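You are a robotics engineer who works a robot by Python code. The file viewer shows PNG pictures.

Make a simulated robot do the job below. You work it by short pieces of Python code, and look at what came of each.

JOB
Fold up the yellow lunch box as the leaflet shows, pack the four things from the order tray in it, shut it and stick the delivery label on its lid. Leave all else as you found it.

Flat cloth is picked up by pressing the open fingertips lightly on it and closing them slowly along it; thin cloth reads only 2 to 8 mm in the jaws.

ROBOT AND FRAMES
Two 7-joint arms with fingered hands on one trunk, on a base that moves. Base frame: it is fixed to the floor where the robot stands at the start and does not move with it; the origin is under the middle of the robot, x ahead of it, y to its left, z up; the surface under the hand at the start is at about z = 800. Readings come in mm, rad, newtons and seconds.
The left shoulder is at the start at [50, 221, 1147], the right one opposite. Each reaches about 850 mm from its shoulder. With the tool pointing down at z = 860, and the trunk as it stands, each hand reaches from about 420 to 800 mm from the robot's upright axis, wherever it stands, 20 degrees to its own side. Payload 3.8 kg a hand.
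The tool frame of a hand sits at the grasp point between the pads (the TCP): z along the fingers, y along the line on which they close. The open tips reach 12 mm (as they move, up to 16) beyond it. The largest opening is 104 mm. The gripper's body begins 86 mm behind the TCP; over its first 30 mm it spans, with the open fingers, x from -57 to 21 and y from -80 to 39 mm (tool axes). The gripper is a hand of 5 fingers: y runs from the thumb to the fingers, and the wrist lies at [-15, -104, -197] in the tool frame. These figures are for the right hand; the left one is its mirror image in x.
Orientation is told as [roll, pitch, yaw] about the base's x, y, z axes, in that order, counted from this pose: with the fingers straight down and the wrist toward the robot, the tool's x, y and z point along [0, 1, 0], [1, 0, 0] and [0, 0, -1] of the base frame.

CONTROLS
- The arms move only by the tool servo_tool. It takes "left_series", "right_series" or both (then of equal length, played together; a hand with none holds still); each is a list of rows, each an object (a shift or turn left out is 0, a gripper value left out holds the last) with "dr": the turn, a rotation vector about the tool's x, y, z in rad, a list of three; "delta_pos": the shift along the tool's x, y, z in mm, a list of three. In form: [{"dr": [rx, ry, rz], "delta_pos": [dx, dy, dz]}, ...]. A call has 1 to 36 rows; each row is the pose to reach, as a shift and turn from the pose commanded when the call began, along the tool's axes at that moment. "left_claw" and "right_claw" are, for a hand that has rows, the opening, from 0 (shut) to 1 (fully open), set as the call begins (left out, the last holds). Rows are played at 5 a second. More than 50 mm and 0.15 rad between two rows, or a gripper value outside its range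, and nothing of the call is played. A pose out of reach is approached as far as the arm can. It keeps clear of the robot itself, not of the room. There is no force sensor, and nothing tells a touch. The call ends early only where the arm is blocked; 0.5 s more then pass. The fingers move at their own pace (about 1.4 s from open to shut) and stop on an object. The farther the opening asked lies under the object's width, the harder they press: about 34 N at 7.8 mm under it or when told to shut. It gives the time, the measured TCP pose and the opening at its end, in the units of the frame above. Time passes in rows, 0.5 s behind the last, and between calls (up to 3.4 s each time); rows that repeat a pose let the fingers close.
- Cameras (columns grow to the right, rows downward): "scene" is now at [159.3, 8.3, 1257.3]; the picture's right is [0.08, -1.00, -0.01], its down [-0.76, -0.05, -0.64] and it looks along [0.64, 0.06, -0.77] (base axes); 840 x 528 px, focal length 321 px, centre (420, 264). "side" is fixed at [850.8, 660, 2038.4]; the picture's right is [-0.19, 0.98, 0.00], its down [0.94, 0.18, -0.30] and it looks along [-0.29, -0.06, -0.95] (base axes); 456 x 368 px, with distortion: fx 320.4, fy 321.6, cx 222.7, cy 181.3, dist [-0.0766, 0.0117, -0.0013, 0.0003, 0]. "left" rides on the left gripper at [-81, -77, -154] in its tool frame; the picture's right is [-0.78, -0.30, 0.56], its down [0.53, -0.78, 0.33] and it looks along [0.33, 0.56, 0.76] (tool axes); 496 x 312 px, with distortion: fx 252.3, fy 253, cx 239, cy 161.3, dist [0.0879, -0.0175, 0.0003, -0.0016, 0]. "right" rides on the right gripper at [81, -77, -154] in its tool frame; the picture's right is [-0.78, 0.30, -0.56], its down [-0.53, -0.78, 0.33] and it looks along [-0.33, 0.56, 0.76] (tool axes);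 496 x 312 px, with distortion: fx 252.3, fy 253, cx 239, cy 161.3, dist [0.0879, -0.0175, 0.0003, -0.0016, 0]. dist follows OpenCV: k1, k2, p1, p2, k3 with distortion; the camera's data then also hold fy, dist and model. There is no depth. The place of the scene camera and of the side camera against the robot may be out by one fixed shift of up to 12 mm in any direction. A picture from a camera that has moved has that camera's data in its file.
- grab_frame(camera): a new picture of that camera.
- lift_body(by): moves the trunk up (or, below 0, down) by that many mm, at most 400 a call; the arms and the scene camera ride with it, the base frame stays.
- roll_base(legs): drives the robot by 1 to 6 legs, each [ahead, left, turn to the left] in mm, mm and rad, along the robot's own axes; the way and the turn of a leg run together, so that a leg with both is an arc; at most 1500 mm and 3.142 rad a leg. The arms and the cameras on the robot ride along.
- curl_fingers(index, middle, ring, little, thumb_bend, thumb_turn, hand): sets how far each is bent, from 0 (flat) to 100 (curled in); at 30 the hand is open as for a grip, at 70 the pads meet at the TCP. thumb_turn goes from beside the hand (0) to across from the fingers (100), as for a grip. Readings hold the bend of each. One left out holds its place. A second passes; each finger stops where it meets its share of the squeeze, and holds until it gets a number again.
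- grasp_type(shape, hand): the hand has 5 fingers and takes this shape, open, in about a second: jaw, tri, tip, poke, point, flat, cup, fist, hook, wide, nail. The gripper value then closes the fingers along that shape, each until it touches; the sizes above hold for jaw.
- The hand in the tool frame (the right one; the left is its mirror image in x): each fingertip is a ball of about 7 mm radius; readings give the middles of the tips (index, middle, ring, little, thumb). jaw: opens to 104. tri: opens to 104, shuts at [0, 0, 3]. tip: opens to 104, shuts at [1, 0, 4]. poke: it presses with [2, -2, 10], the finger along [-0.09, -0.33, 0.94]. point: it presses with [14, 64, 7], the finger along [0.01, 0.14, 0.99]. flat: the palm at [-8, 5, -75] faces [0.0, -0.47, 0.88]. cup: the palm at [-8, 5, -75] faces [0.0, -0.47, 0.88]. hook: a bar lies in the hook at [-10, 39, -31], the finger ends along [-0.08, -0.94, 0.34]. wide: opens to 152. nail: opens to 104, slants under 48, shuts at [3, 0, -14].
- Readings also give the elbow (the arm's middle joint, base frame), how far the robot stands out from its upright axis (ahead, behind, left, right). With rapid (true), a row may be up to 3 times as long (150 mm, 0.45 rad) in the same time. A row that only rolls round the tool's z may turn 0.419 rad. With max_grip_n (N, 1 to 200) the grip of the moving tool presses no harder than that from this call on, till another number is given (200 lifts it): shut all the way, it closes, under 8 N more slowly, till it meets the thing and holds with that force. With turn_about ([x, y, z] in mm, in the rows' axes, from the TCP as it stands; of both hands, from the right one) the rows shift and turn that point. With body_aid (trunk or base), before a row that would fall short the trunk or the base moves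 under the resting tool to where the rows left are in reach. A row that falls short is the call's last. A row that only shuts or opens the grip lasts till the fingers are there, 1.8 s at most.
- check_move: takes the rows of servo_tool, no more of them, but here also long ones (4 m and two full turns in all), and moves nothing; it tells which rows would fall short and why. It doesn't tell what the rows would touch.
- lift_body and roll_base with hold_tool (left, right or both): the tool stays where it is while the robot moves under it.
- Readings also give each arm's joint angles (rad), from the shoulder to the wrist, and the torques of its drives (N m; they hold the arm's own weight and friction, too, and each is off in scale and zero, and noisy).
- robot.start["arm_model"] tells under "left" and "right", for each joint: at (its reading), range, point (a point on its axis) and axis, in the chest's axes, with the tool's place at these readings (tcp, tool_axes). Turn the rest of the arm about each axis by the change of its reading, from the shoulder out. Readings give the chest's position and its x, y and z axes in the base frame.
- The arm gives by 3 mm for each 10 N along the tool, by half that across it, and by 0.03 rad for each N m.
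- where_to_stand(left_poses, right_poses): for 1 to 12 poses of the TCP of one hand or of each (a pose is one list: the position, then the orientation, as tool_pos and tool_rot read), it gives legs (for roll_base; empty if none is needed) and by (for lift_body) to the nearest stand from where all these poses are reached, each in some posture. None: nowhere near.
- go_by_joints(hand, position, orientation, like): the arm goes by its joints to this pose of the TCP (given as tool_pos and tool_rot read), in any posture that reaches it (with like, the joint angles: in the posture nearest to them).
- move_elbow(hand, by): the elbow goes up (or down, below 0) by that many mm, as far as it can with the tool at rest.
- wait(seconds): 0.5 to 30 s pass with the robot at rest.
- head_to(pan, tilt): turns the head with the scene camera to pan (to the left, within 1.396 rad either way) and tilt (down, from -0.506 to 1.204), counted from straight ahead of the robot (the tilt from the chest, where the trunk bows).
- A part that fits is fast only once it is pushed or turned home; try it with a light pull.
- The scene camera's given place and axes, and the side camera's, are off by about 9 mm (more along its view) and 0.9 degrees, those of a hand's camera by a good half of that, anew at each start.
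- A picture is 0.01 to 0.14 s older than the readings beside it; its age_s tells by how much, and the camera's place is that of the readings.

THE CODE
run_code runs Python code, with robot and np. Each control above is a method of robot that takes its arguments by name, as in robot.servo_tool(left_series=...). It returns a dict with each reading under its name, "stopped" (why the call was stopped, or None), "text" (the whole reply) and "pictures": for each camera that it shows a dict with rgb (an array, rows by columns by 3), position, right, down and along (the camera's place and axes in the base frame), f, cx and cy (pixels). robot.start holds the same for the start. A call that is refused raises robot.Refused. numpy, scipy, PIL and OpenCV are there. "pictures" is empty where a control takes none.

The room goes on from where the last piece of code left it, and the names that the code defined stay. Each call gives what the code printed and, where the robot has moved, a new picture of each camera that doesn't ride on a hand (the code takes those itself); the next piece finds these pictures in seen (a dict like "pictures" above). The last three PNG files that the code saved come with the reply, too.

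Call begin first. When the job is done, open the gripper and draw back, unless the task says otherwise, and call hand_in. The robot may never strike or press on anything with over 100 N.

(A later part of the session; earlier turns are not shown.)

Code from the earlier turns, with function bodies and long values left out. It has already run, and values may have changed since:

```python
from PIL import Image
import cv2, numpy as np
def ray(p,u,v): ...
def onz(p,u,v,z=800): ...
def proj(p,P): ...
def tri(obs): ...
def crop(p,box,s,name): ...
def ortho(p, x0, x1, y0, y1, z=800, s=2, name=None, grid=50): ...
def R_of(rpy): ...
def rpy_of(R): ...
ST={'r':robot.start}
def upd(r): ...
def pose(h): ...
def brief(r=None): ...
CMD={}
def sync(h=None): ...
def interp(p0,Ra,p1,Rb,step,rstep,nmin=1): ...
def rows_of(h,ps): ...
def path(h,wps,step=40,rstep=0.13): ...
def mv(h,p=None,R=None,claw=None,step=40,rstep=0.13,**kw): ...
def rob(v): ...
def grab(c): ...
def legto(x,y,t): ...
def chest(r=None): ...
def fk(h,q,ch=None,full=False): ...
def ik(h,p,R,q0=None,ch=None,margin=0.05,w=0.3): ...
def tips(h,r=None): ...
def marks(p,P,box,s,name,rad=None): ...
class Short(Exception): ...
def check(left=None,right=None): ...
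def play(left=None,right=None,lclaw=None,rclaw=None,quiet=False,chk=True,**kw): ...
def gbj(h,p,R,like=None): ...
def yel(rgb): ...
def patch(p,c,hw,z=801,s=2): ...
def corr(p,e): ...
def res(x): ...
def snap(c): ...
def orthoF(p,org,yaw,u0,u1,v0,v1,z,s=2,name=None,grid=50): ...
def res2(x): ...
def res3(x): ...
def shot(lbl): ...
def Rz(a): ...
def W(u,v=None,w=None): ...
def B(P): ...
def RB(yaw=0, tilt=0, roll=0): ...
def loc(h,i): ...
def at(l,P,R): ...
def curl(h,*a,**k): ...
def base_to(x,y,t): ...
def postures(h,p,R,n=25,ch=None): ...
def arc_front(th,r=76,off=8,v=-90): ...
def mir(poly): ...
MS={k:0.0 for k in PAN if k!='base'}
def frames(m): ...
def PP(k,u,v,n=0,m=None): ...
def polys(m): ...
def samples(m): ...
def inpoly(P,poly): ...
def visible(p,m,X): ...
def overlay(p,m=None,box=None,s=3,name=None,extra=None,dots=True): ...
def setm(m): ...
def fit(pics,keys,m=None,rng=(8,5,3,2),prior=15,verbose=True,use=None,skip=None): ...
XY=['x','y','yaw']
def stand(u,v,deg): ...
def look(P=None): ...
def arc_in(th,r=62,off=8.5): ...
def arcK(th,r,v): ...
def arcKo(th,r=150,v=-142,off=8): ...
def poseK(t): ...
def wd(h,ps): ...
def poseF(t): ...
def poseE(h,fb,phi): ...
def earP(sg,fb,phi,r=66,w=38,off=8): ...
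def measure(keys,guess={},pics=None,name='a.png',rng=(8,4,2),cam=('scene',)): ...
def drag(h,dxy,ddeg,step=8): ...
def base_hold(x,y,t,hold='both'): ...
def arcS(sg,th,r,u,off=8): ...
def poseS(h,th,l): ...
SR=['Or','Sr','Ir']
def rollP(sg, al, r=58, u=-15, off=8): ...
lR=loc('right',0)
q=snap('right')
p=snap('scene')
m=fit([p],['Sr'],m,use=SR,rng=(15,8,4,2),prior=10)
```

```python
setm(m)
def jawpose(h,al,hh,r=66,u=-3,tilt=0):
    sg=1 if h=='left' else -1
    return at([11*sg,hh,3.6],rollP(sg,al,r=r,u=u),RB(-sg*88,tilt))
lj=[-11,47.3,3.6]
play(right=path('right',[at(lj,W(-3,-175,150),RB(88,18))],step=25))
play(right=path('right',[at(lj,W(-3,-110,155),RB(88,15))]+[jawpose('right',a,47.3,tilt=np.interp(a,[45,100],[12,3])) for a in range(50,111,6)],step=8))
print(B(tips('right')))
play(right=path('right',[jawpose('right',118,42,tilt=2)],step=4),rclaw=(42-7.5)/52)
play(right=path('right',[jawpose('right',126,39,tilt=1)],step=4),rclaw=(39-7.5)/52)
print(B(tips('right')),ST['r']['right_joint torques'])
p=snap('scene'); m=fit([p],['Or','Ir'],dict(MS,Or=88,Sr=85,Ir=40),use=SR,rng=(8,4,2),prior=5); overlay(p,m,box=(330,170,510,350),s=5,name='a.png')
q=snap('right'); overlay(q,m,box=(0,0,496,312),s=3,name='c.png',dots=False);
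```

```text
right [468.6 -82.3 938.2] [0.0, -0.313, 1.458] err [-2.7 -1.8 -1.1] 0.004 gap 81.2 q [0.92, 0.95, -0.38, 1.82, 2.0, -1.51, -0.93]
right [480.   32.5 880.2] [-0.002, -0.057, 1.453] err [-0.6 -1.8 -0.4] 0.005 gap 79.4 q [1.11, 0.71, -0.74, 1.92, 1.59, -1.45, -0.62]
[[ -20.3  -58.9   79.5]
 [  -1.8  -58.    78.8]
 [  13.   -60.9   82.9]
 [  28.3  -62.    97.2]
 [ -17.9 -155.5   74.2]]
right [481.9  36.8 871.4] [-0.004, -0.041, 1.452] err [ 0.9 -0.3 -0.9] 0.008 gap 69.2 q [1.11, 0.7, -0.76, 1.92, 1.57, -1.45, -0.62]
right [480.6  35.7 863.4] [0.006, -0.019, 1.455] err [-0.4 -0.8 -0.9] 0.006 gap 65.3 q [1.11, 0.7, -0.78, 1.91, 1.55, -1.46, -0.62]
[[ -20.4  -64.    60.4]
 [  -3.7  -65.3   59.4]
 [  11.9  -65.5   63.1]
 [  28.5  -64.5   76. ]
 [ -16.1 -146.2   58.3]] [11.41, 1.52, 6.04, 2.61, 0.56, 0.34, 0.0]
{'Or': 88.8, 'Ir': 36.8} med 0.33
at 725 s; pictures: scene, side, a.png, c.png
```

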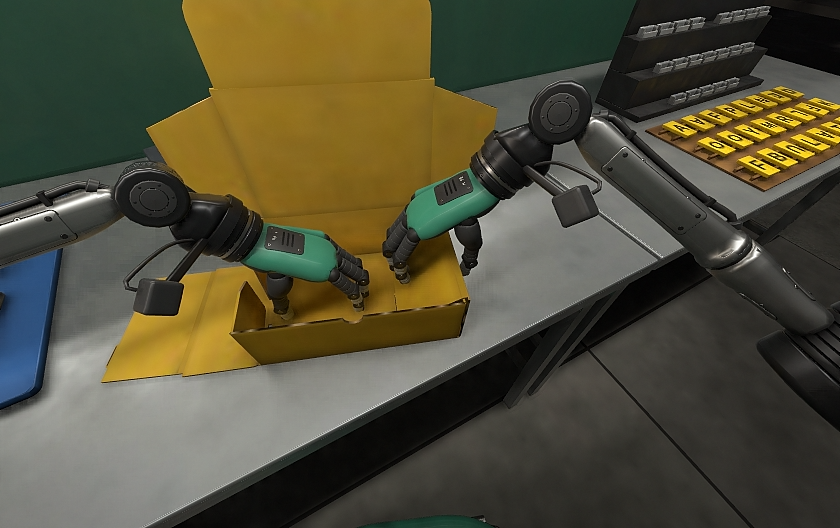

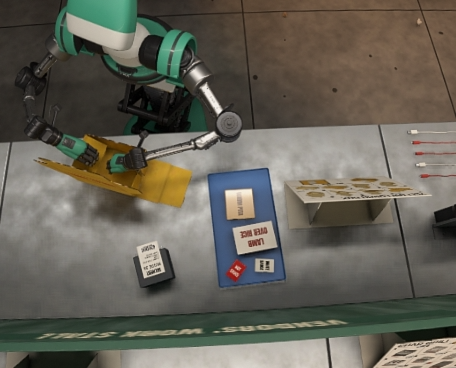

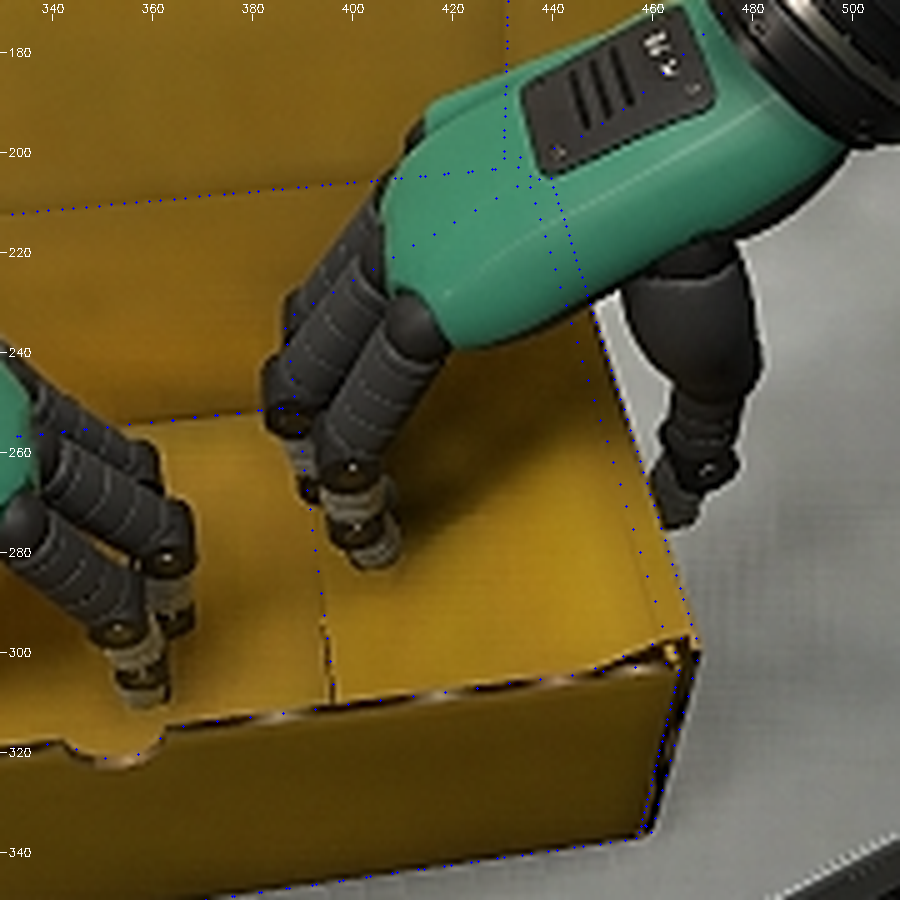

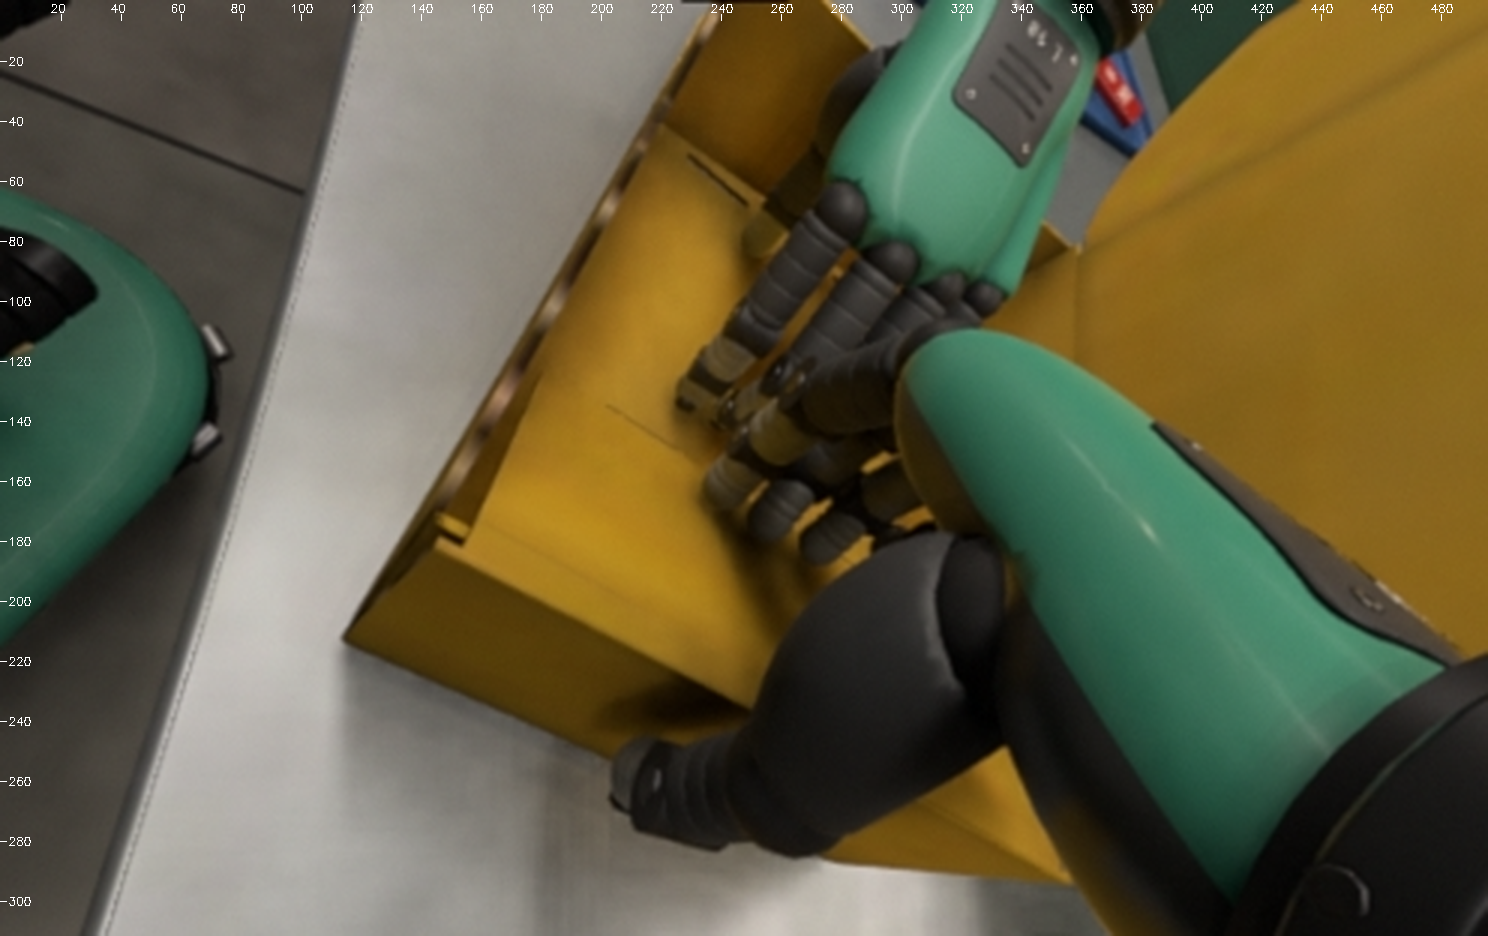

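```python
def rollstep(h,al,r=66):
    sg=1 if h=='left' else -1
    vt=abs(B(rollP(sg,al,r=r))[1]); hh=(138.5-vt)/2
    play(**{h:path(h,[jawpose(h,al,hh,r=r)],step=4)+[jawpose(h,al,hh,r=r)],h[0]+'claw':float(np.clip((hh-7.5)/52,0,1))},quiet=True)
    T=B(tips(h)); print(al,round(hh,1),T[1],T[4],ST['r'][h+'_joint torques'][4:],ST['r'][h+'_finger_gap'])
for al in (134,142,149,156,162,168): rollstep('right',al)
p=snap('scene'); m=fit([p],['Or'],dict(MS,Or=88,Sr=88,Ir=78),use=SR,rng=(4,2),prior=5); overlay(p,m,box=(330,170,510,350),s=5,name='a.png')
q=snap('right'); overlay(q,m,box=(0,0,496,312),s=3,name='c.png',dots=False);
q=snap('left'); overlay(q,m,box=(0,0,496,312),s=3,name='b.png',dots=False);
```

```text
134 34.5 [ -4.4 -71.7  51.8] [ -17.7 -138.1   52.4] [0.61, 0.48, -0.01] 51.8
142 31.5 [ -2.6 -76.5  44.6] [ -15.9 -138.9   45.1] [0.55, 0.34, -0.04] 45.9
149 28.5 [ -3.6 -85.6  42.3] [ -16.9 -137.3   43.6] [0.73, 0.51, -0.03] 37.0
156 25.3 [ -3.7 -90.3  36.5] [ -15.4 -136.2   38.1] [0.67, 0.44, -0.06] 33.1
162 22.2 [ -5.2 -99.6  33.2] [ -17.4 -137.1   34.1] [0.81, 0.17, 0.08] 28.2
168 19.0 [ -4.1 -99.1  32.3] [ -16.3 -135.3   33. ] [-0.23, -0.72, 0.02] 23.5
{'Or': 89.4} med 0.4
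at 731 s; pictures: scene, side, a.png, c.png, b.png
```

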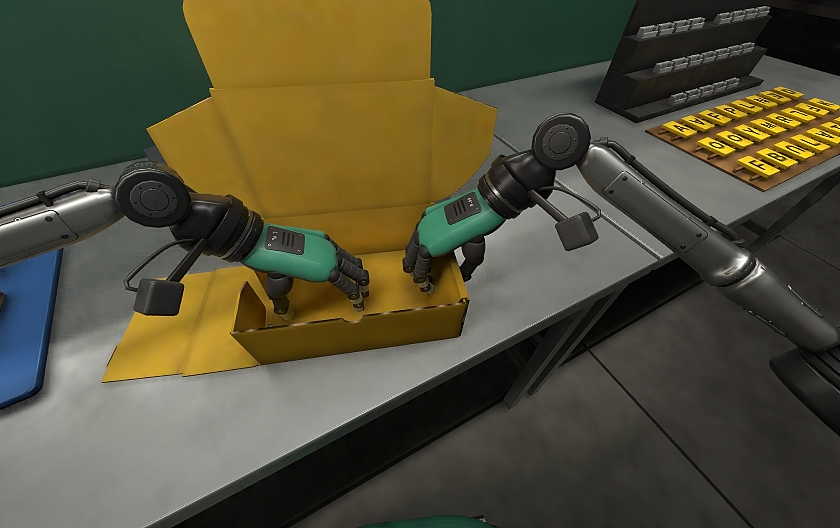

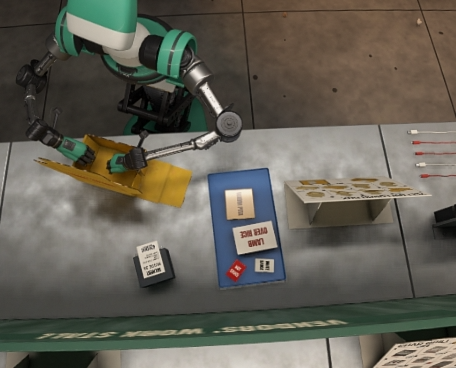

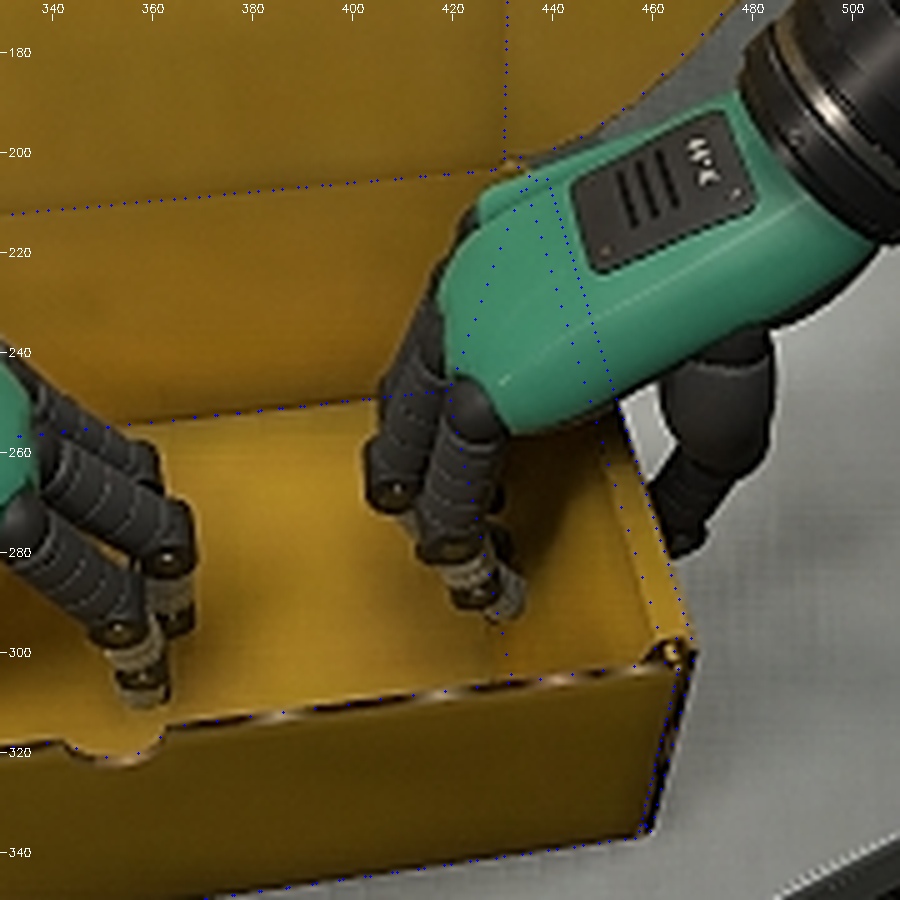

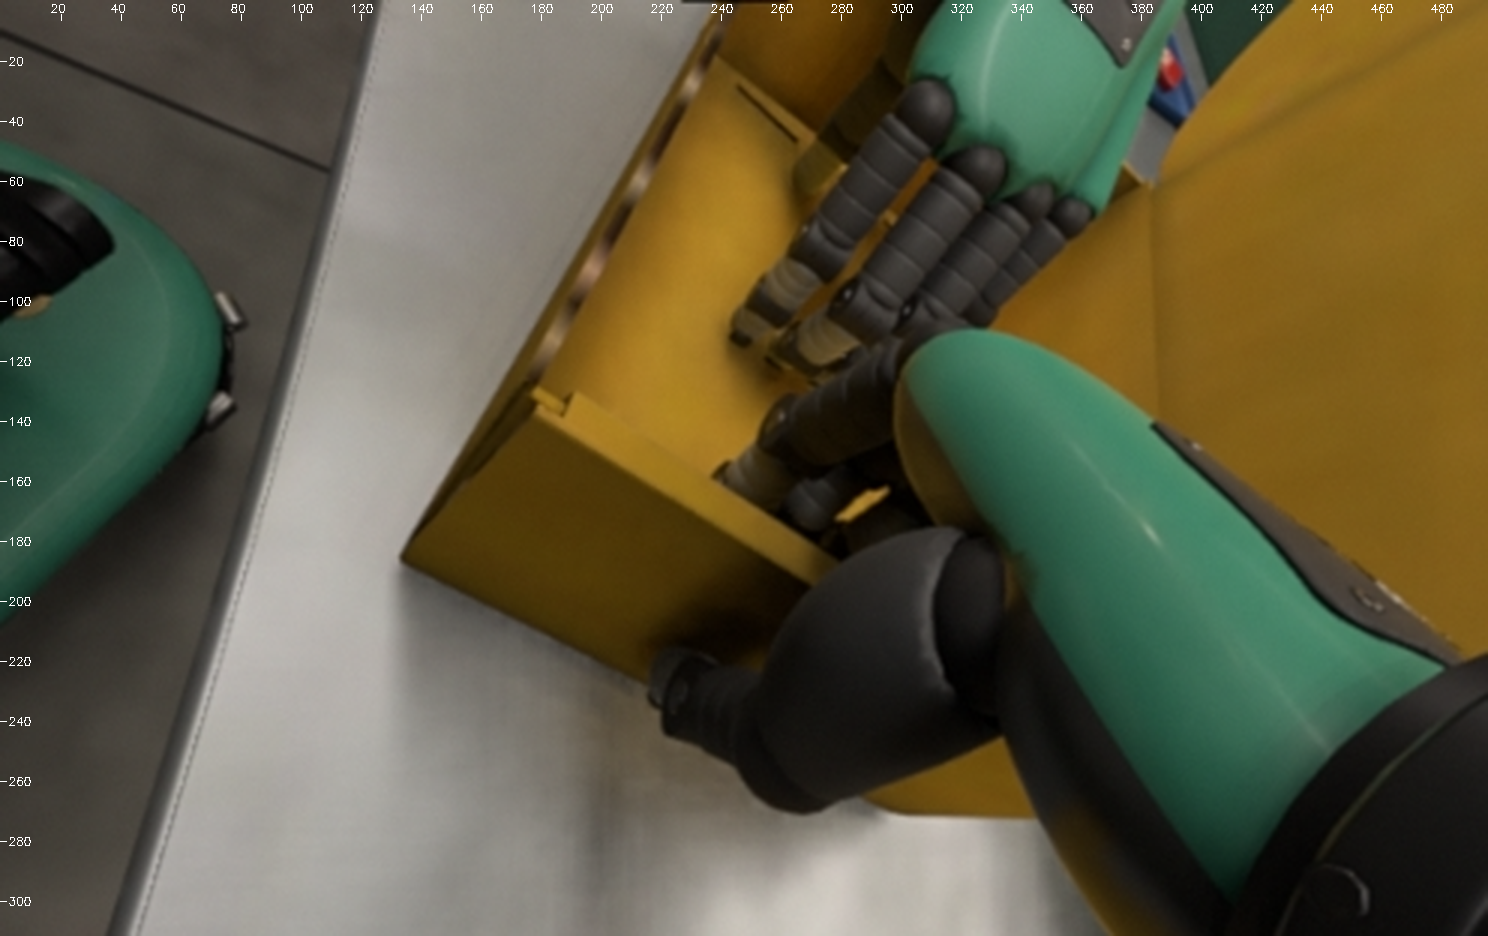

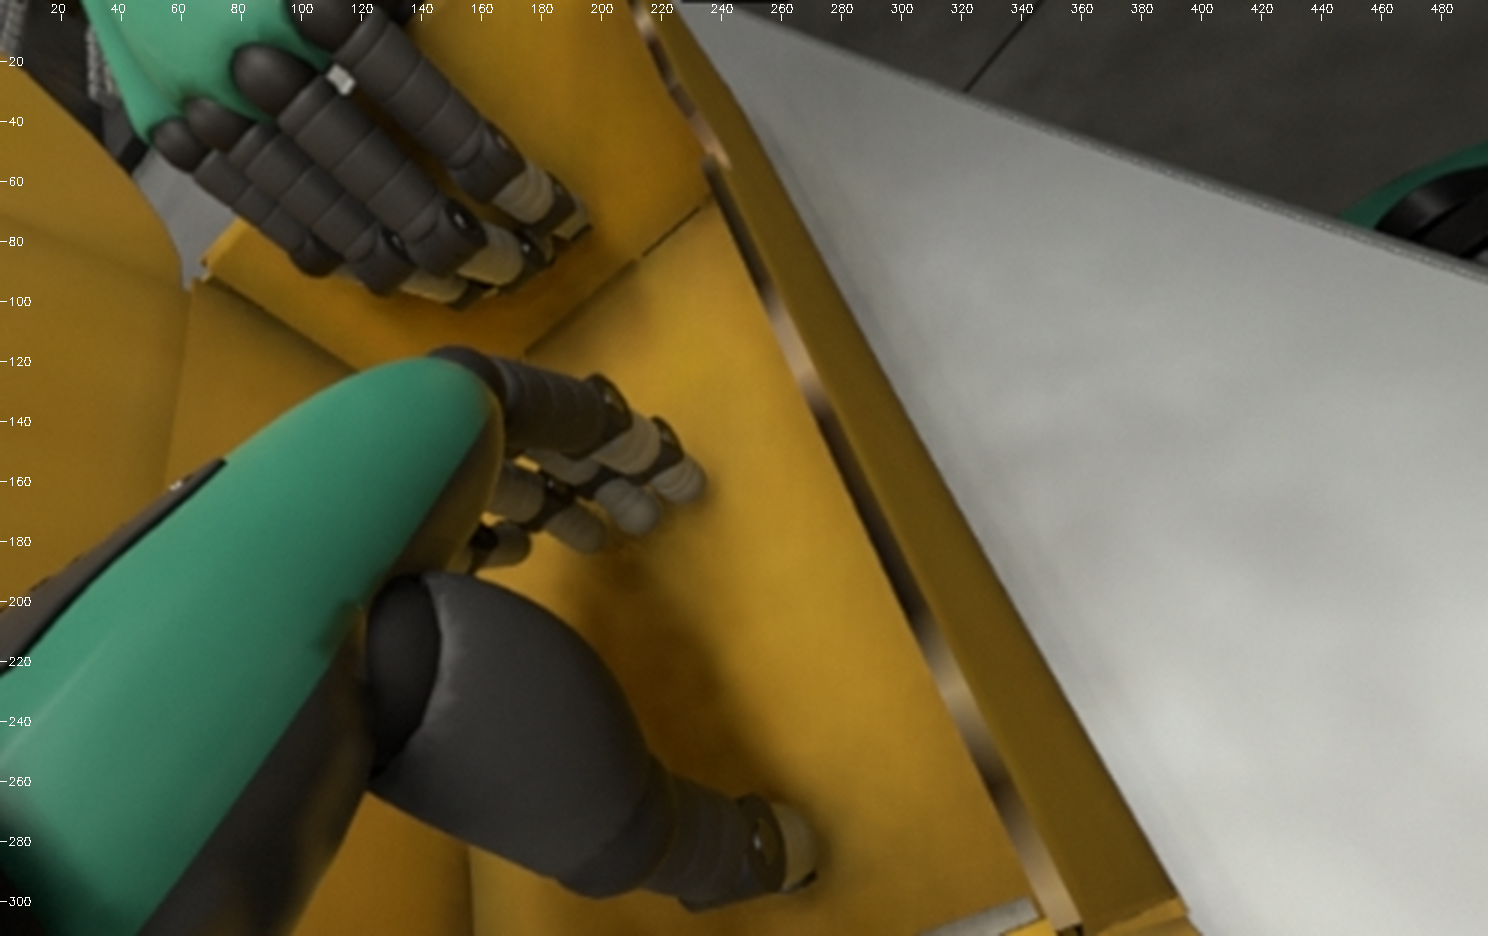

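```python
def squeeze(h,hh,vth=138.,w=36,u=-14,claw=None,**kw):
    sg=1 if h=='left' else -1
    P=(W(u,sg*(vth-hh),w),RB(-sg*88,0))
    play(**{h:path(h,[P],step=2)+[P]*2,h[0]+'claw':float(np.clip((hh-7.5)/52,0,1)) if claw is None else claw},quiet=True,**kw)
    T=B(tips(h)); print(round(hh,1),T[0],T[1],T[4],ST['r'][h+'_joint torques'][4:],ST['r'][h+'_finger_gap'])
for hh in (17,14,11.5): squeeze('right',hh,w=36)
q=snap('left'); overlay(q,m,box=(40,0,300,170),s=5,name='b.png',dots=False);
p=snap('scene'); overlay(p,dict(m,Sr=90,Ir=90,Or=90),box=(330,170,510,350),s=5,name='a.png');
```

```text
17 [ -19.4 -101.9   32.4] [  -2.5 -102.3   33.5] [ -14.9 -136.8   33. ] [-0.05, -0.26, 0.03] 21.0
14 [ -20.5 -113.3   31.6] [  -3.8 -112.2   32.9] [ -14.4 -133.3   33. ] [0.39, 0.62, -0.08] 13.4
11.5 [ -19.8 -114.5   33.8] [  -3.7 -113.2   33.6] [ -15.8 -133.7   36.2] [0.33, -0.26, 0.11] 9.8
at 735 s; pictures: scene, side, b.png, a.png
```

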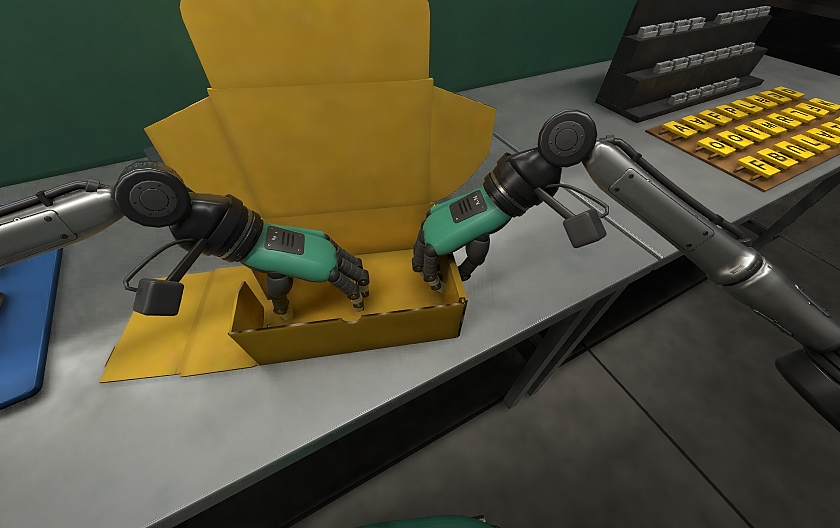

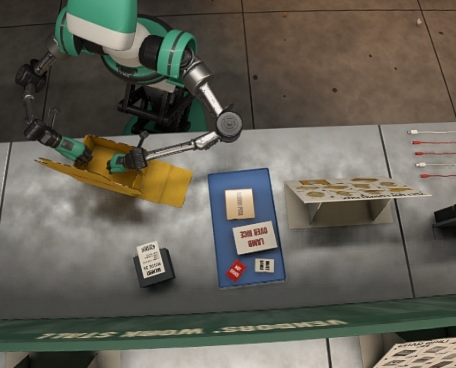

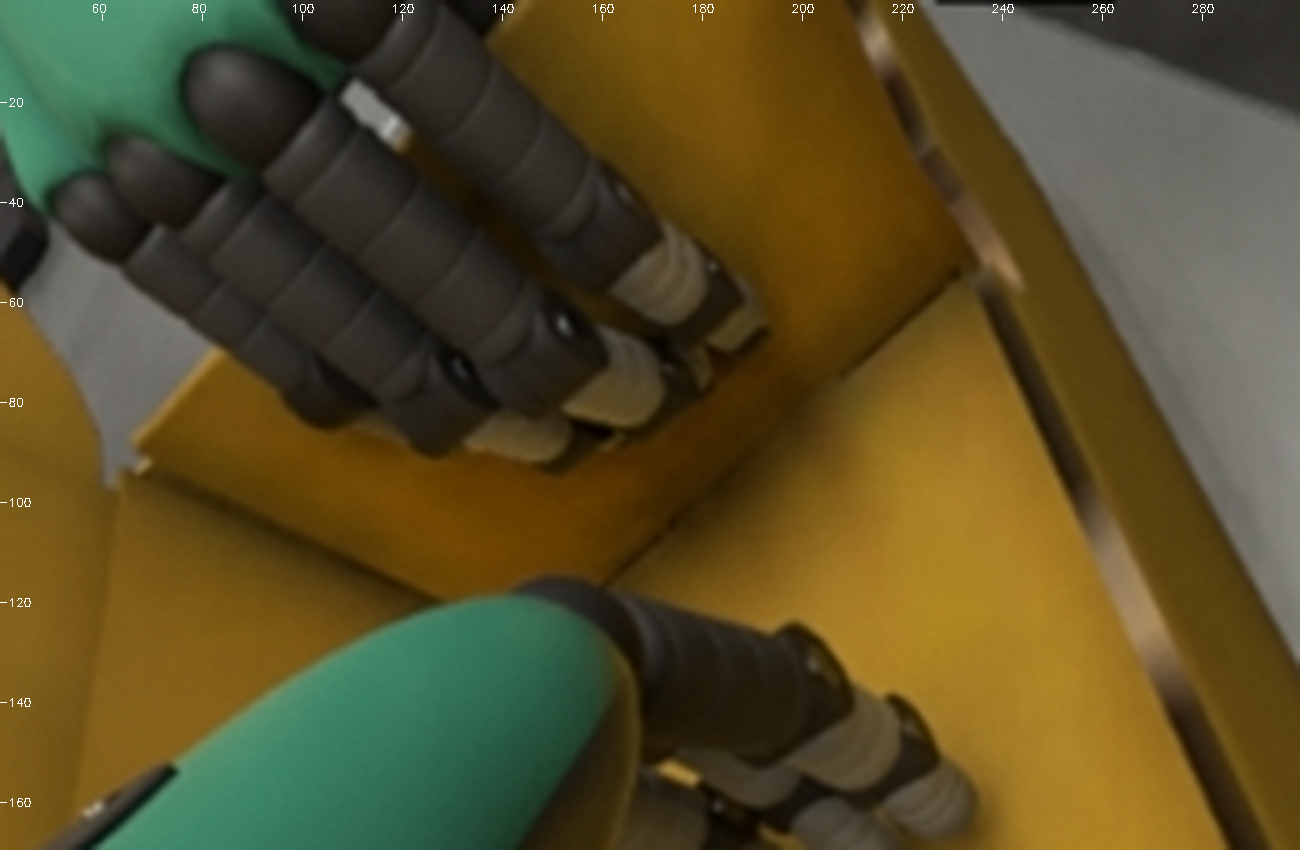

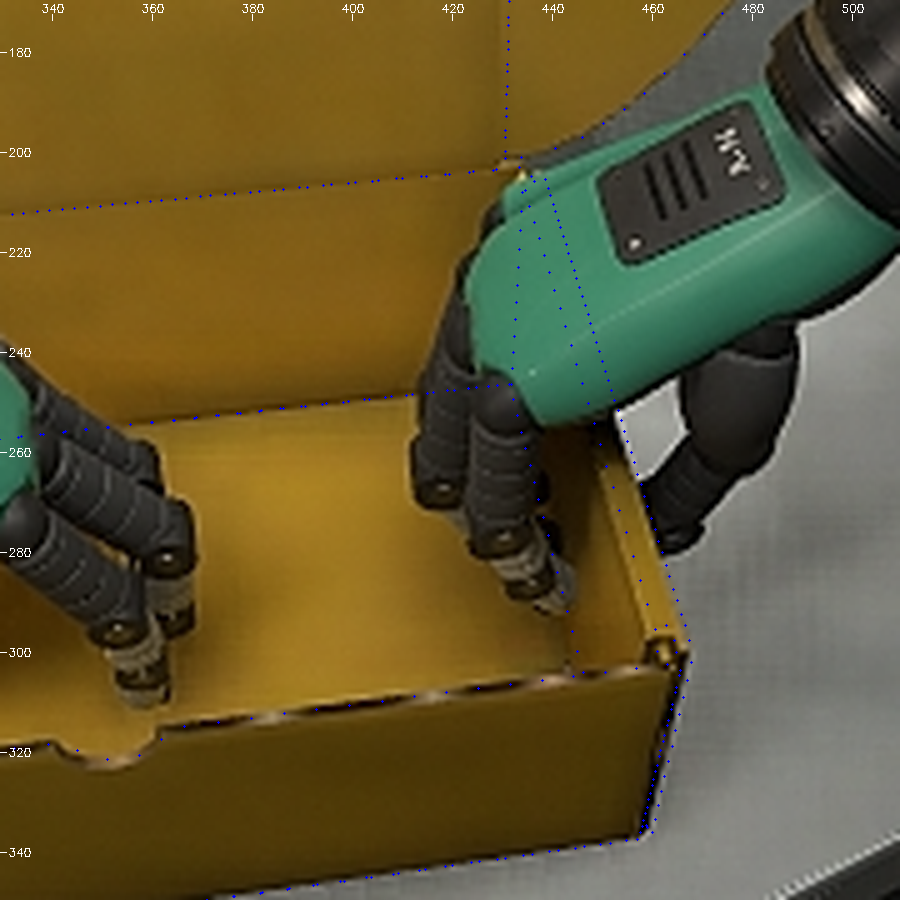

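```python
squeeze('right',11,vth=135.5,w=36,claw=0.0); upd(robot.wait(seconds=1)); print(ST['r']['right_finger_gap'],B(tips('right')))
play(right=[CMD['right']]*4,rclaw=0.2); play(right=[CMD['right']]*4,rclaw=0.5)
q=snap('left'); overlay(q,m,box=(40,0,300,170),s=5,name='b.png',dots=False);
p=snap('scene'); overlay(p,dict(m,Sr=90,Ir=90,Or=90),box=(330,170,510,350),s=5,name='a.png');
```

```text
11 [ -20.  -113.7   31.2] [  -3.8 -113.1   32.1] [ -14.7 -132.1   33.5] [0.37, 0.17, 0.08] 6.7
6.3 [[ -20.  -113.7   31.2]
 [  -3.8 -113.1   32.1]
 [  13.3 -113.1   34.9]
 [  28.  -113.5   47.3]
 [ -14.7 -132.1   33.5]]
right [480.4  15.8 835.2] [0.003, 0.0, 1.455] err [-0.3  0.6 -1.3] 0.003 gap 21.3 q [1.05, 0.75, -0.78, 1.9, 1.54, -1.43, -0.69]
right [480.4  15.9 835.2] [0.003, 0.0, 1.455] err [-0.3  0.7 -1.3] 0.003 gap 52.0 q [1.05, 0.75, -0.78, 1.9, 1.54, -1.43, -0.69]
at 741 s; pictures: scene, side, b.png, a.png
```

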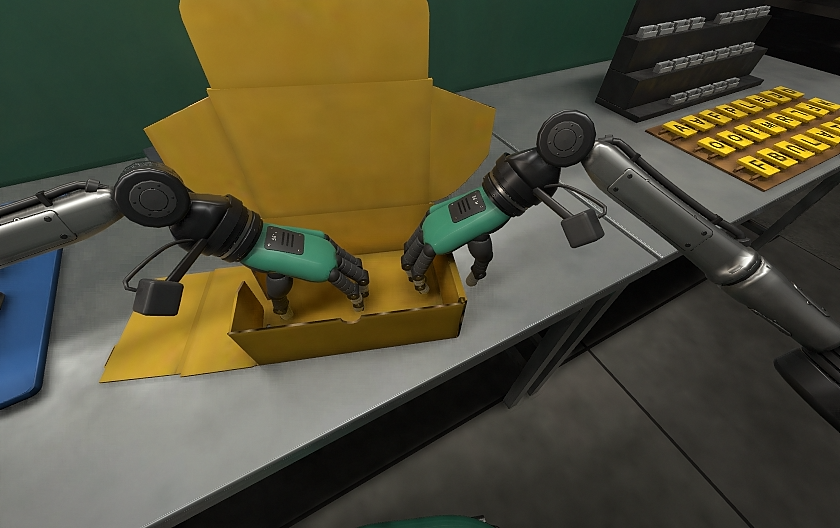

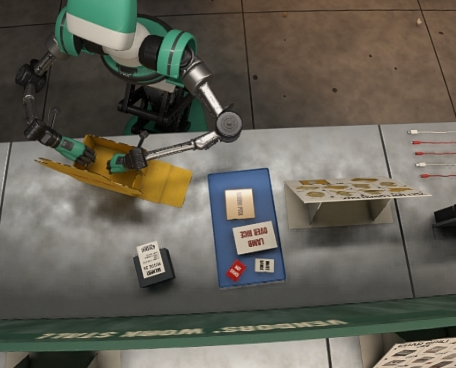

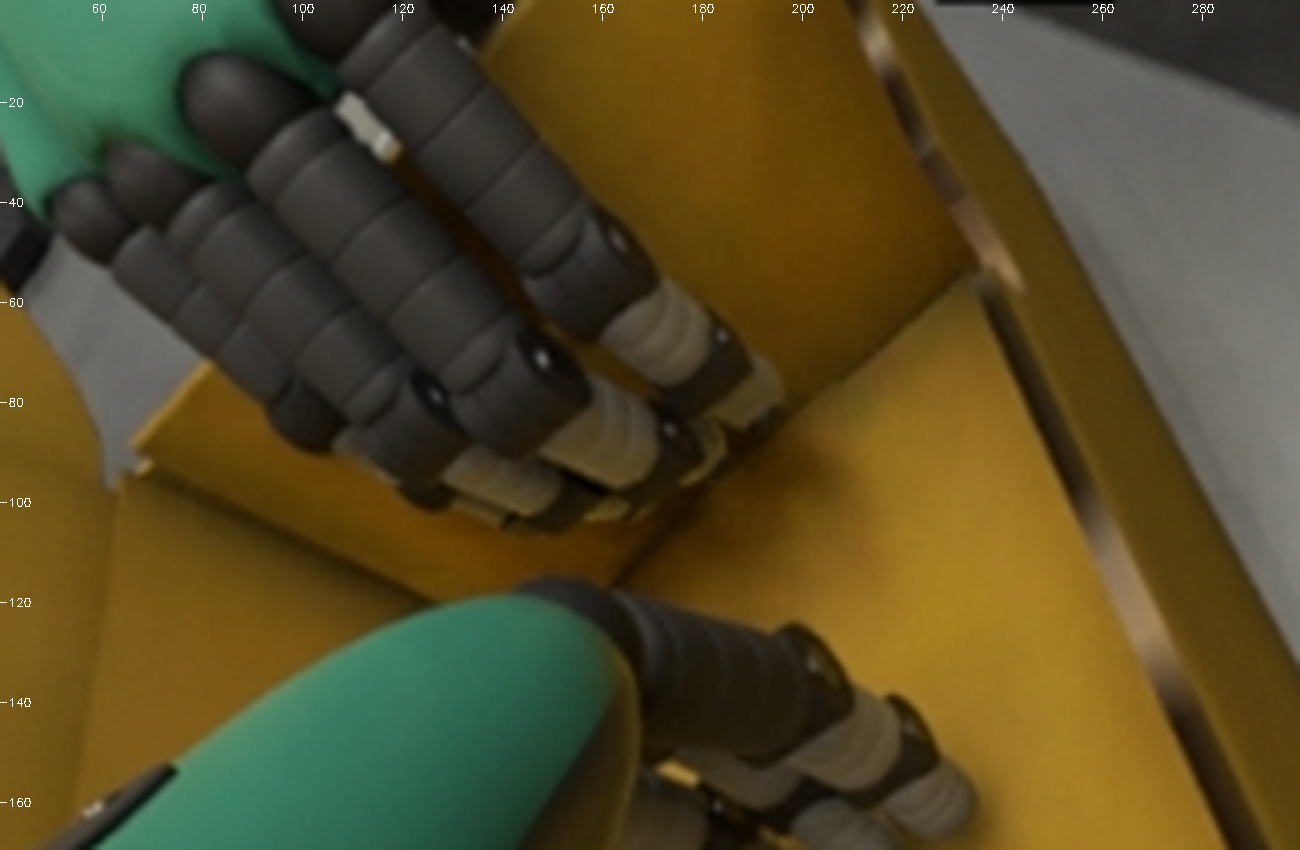

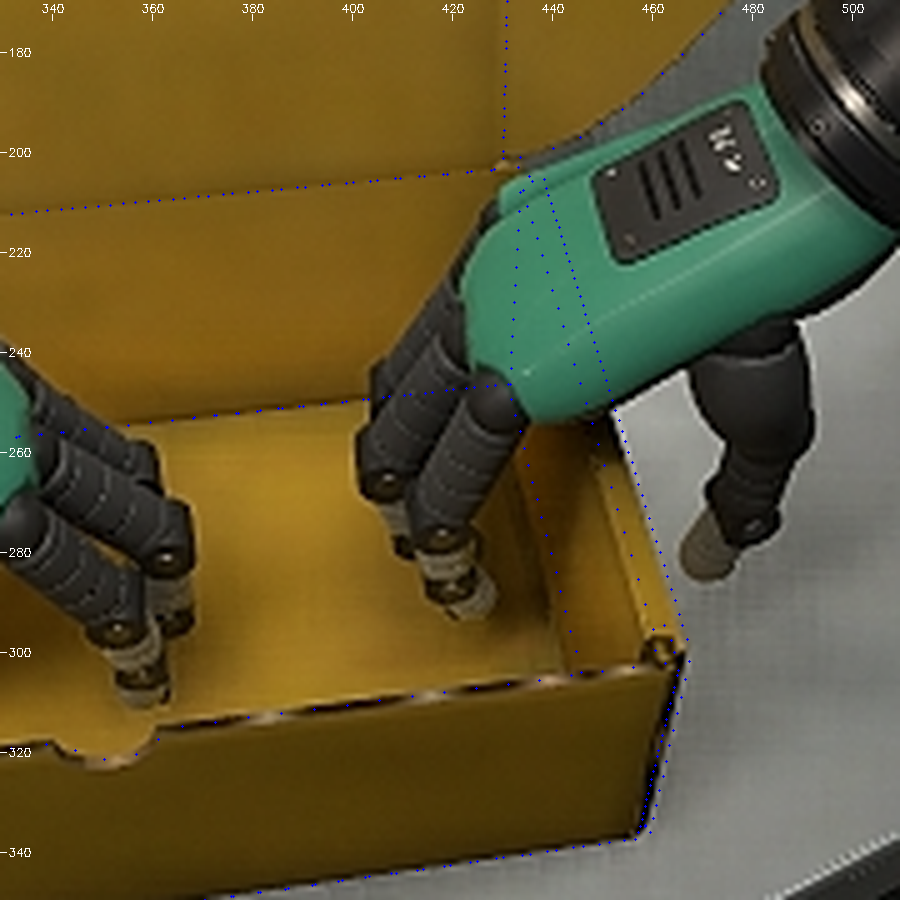

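```python
MS.update(Or=90,Sr=90,Ir=90,Fer=90,Ker=90)
mv('left',CMD['left'][0]+[0,0,12],step=6,quiet=True)
play(left=path('left',[W(-15,45,135),W(-50,160,170)],step=25),right=path('right',[W(-14,-125,150)],step=25))
upd(robot.lift_body(by=50,hold_tool='both')); sync()
base_hold(55,20,0.18); look(W(0,0,60))
p=snap('scene'); m=fit([p],XY); m=fit([p],['F','K','Fel','Kel','D'],m,rng=(4,2),prior=3); setm(m); overlay(p,name='a.png'); brief()
```

```text
left [467.1 300.9 969.6] [0.0, -0.002, -1.621] err [-0.8 -0.8 -0.9] 0.004 gap 84.5 q [1.63, 1.35, -1.1, 2.1, 2.12, -1.36, -0.7]
right [480.5  14.9 952.2] [0.005, 0.0, 1.455] err [-0.1  0.1  1.7] 0.005 gap 52.0 q [1.29, 0.7, -0.72, 1.88, 1.69, -1.61, -0.55]
base [57.9, 21.7, 0.174] None
{'x': 506.6, 'y': 139.6, 'yaw': -4.6} med 0.42
{'F': 88.9, 'K': 87.5, 'Fel': 88.0, 'Kel': 91.8, 'D': -1.8} med 0.41
t 754.1 stopped None base [57.9, 21.7, 0.174]
  left [467.9, 298.9, 970.6] [0.004, 0.0, -1.626] gap 84.5 jaw elbow [185.8, 520.4, 1110.6]
  right [482.1, 12.1, 951.3] [-0.002, -0.003, 1.449] gap 52.0 jaw elbow [354.6, -365.9, 1013.6]
at 754 s; pictures: scene, side, a.png
```

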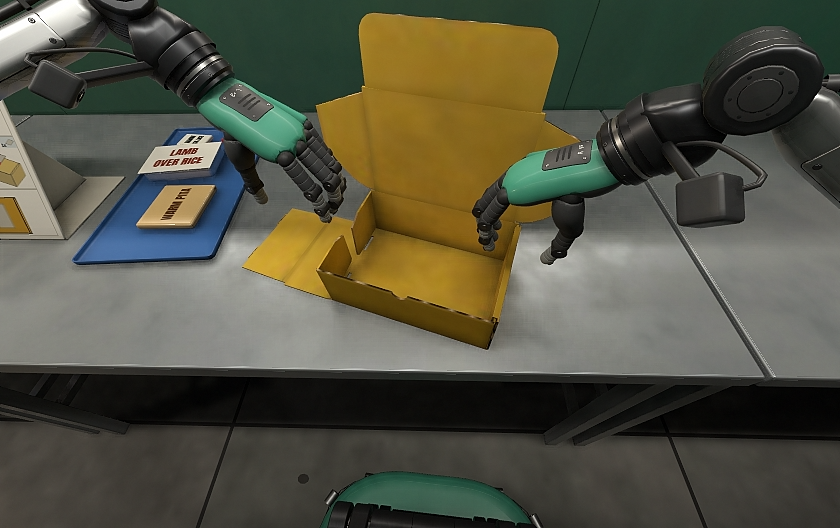

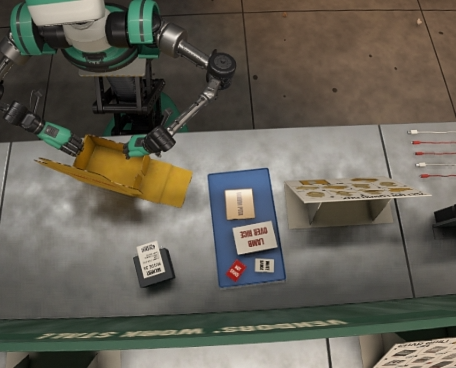

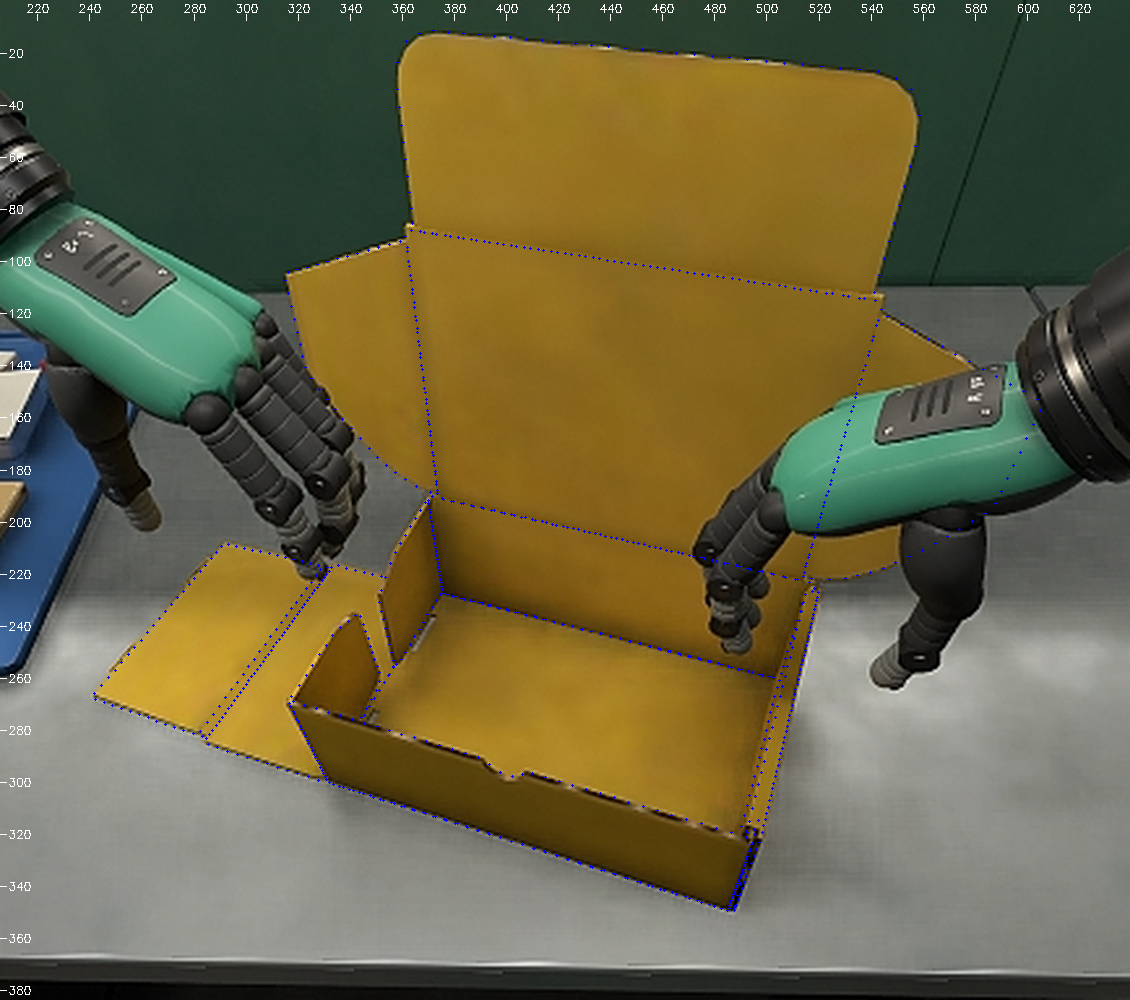

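```python
mv('left',[390,440,990],R_of([0,0,-1.2]))
mv('right',W(-22,-126,140),RB(90),claw=0.4,quiet=True); mv('right',W(-22,-126,52),step=15,quiet=True)
play(right=[CMD['right']]*6,rclaw=0.04)
drag('right',np.array([497-MS['x'],110-MS['y']]),32-MS['yaw'])
p=snap('scene'); m=fit([p],XY,rng=(15,8,4,2)); setm(m); overlay(p,name='a.png');
```

```text
left [388.6 440.6 992.2] [0.001, 0.0, -1.198] err [-1.4  0.6  2.2] 0.002 gap 84.5 q [1.45, 1.62, -1.13, 1.86, 2.21, -1.43, -1.12]
right [473.9  15.3 852.8] [-0.002, -0.001, 1.493] err [-0.7 -0.4  0.3] 0.003 gap 8.3 q [0.82, 0.88, -0.83, 2.13, 1.32, -1.2, -0.35]
right [545.1  -9.  853.7] [0.002, -0.001, 2.126] err [-0.  -0.5  1.2] 0.004 gap 6.8 q [1.05, 0.66, -0.85, 1.58, 1.66, -1.58, -1.21]
{'x': 514.6, 'y': 115.8, 'yaw': 24.0} med 0.38
at 764 s; pictures: scene, side, a.png
```

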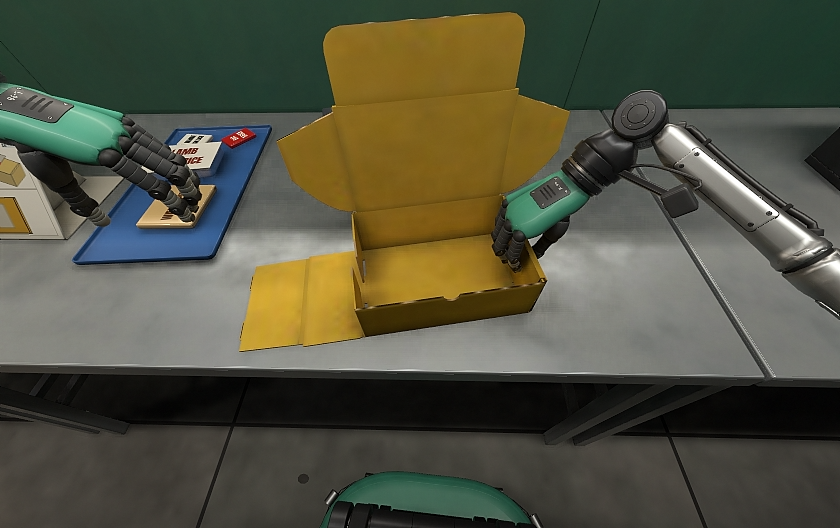

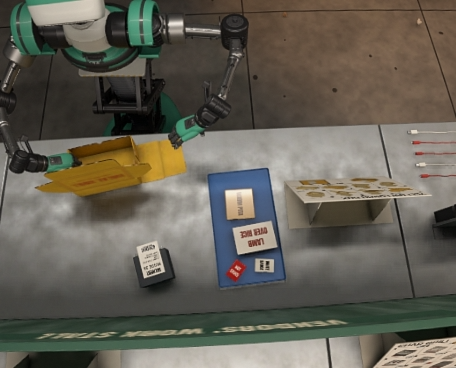

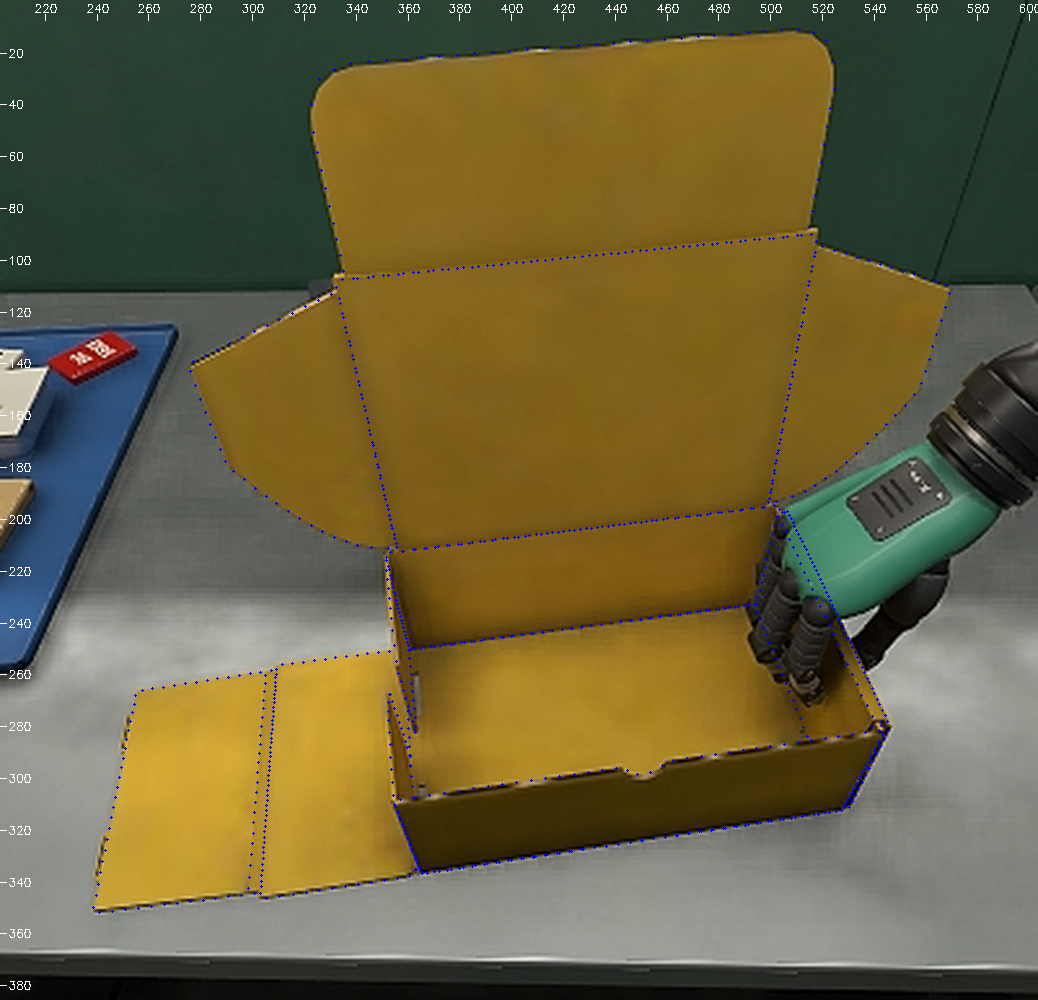

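```python
brief()
ps=snap('scene'); overlay(ps,name='a.png')
pd=snap('side'); Image.fromarray(pd['rgb']).resize((1368,1104),Image.LANCZOS).save('b.png')
Image.fromarray(ps['rgb']).resize((1680,1056),Image.LANCZOS).save('c.png')
```

```text
t 764.1 stopped None base [57.9, 21.7, 0.174]
  left [390.0, 442.0, 991.9] [0.0, 0.0, -1.2] gap 84.5 jaw elbow [38.9, 535.2, 1139.3]
  right [545.1, -9.0, 853.7] [0.002, -0.001, 2.126] gap 6.8 jaw elbow [374.8, -313.1, 992.7]
at 764 s; pictures: a.png, b.png, c.png
```

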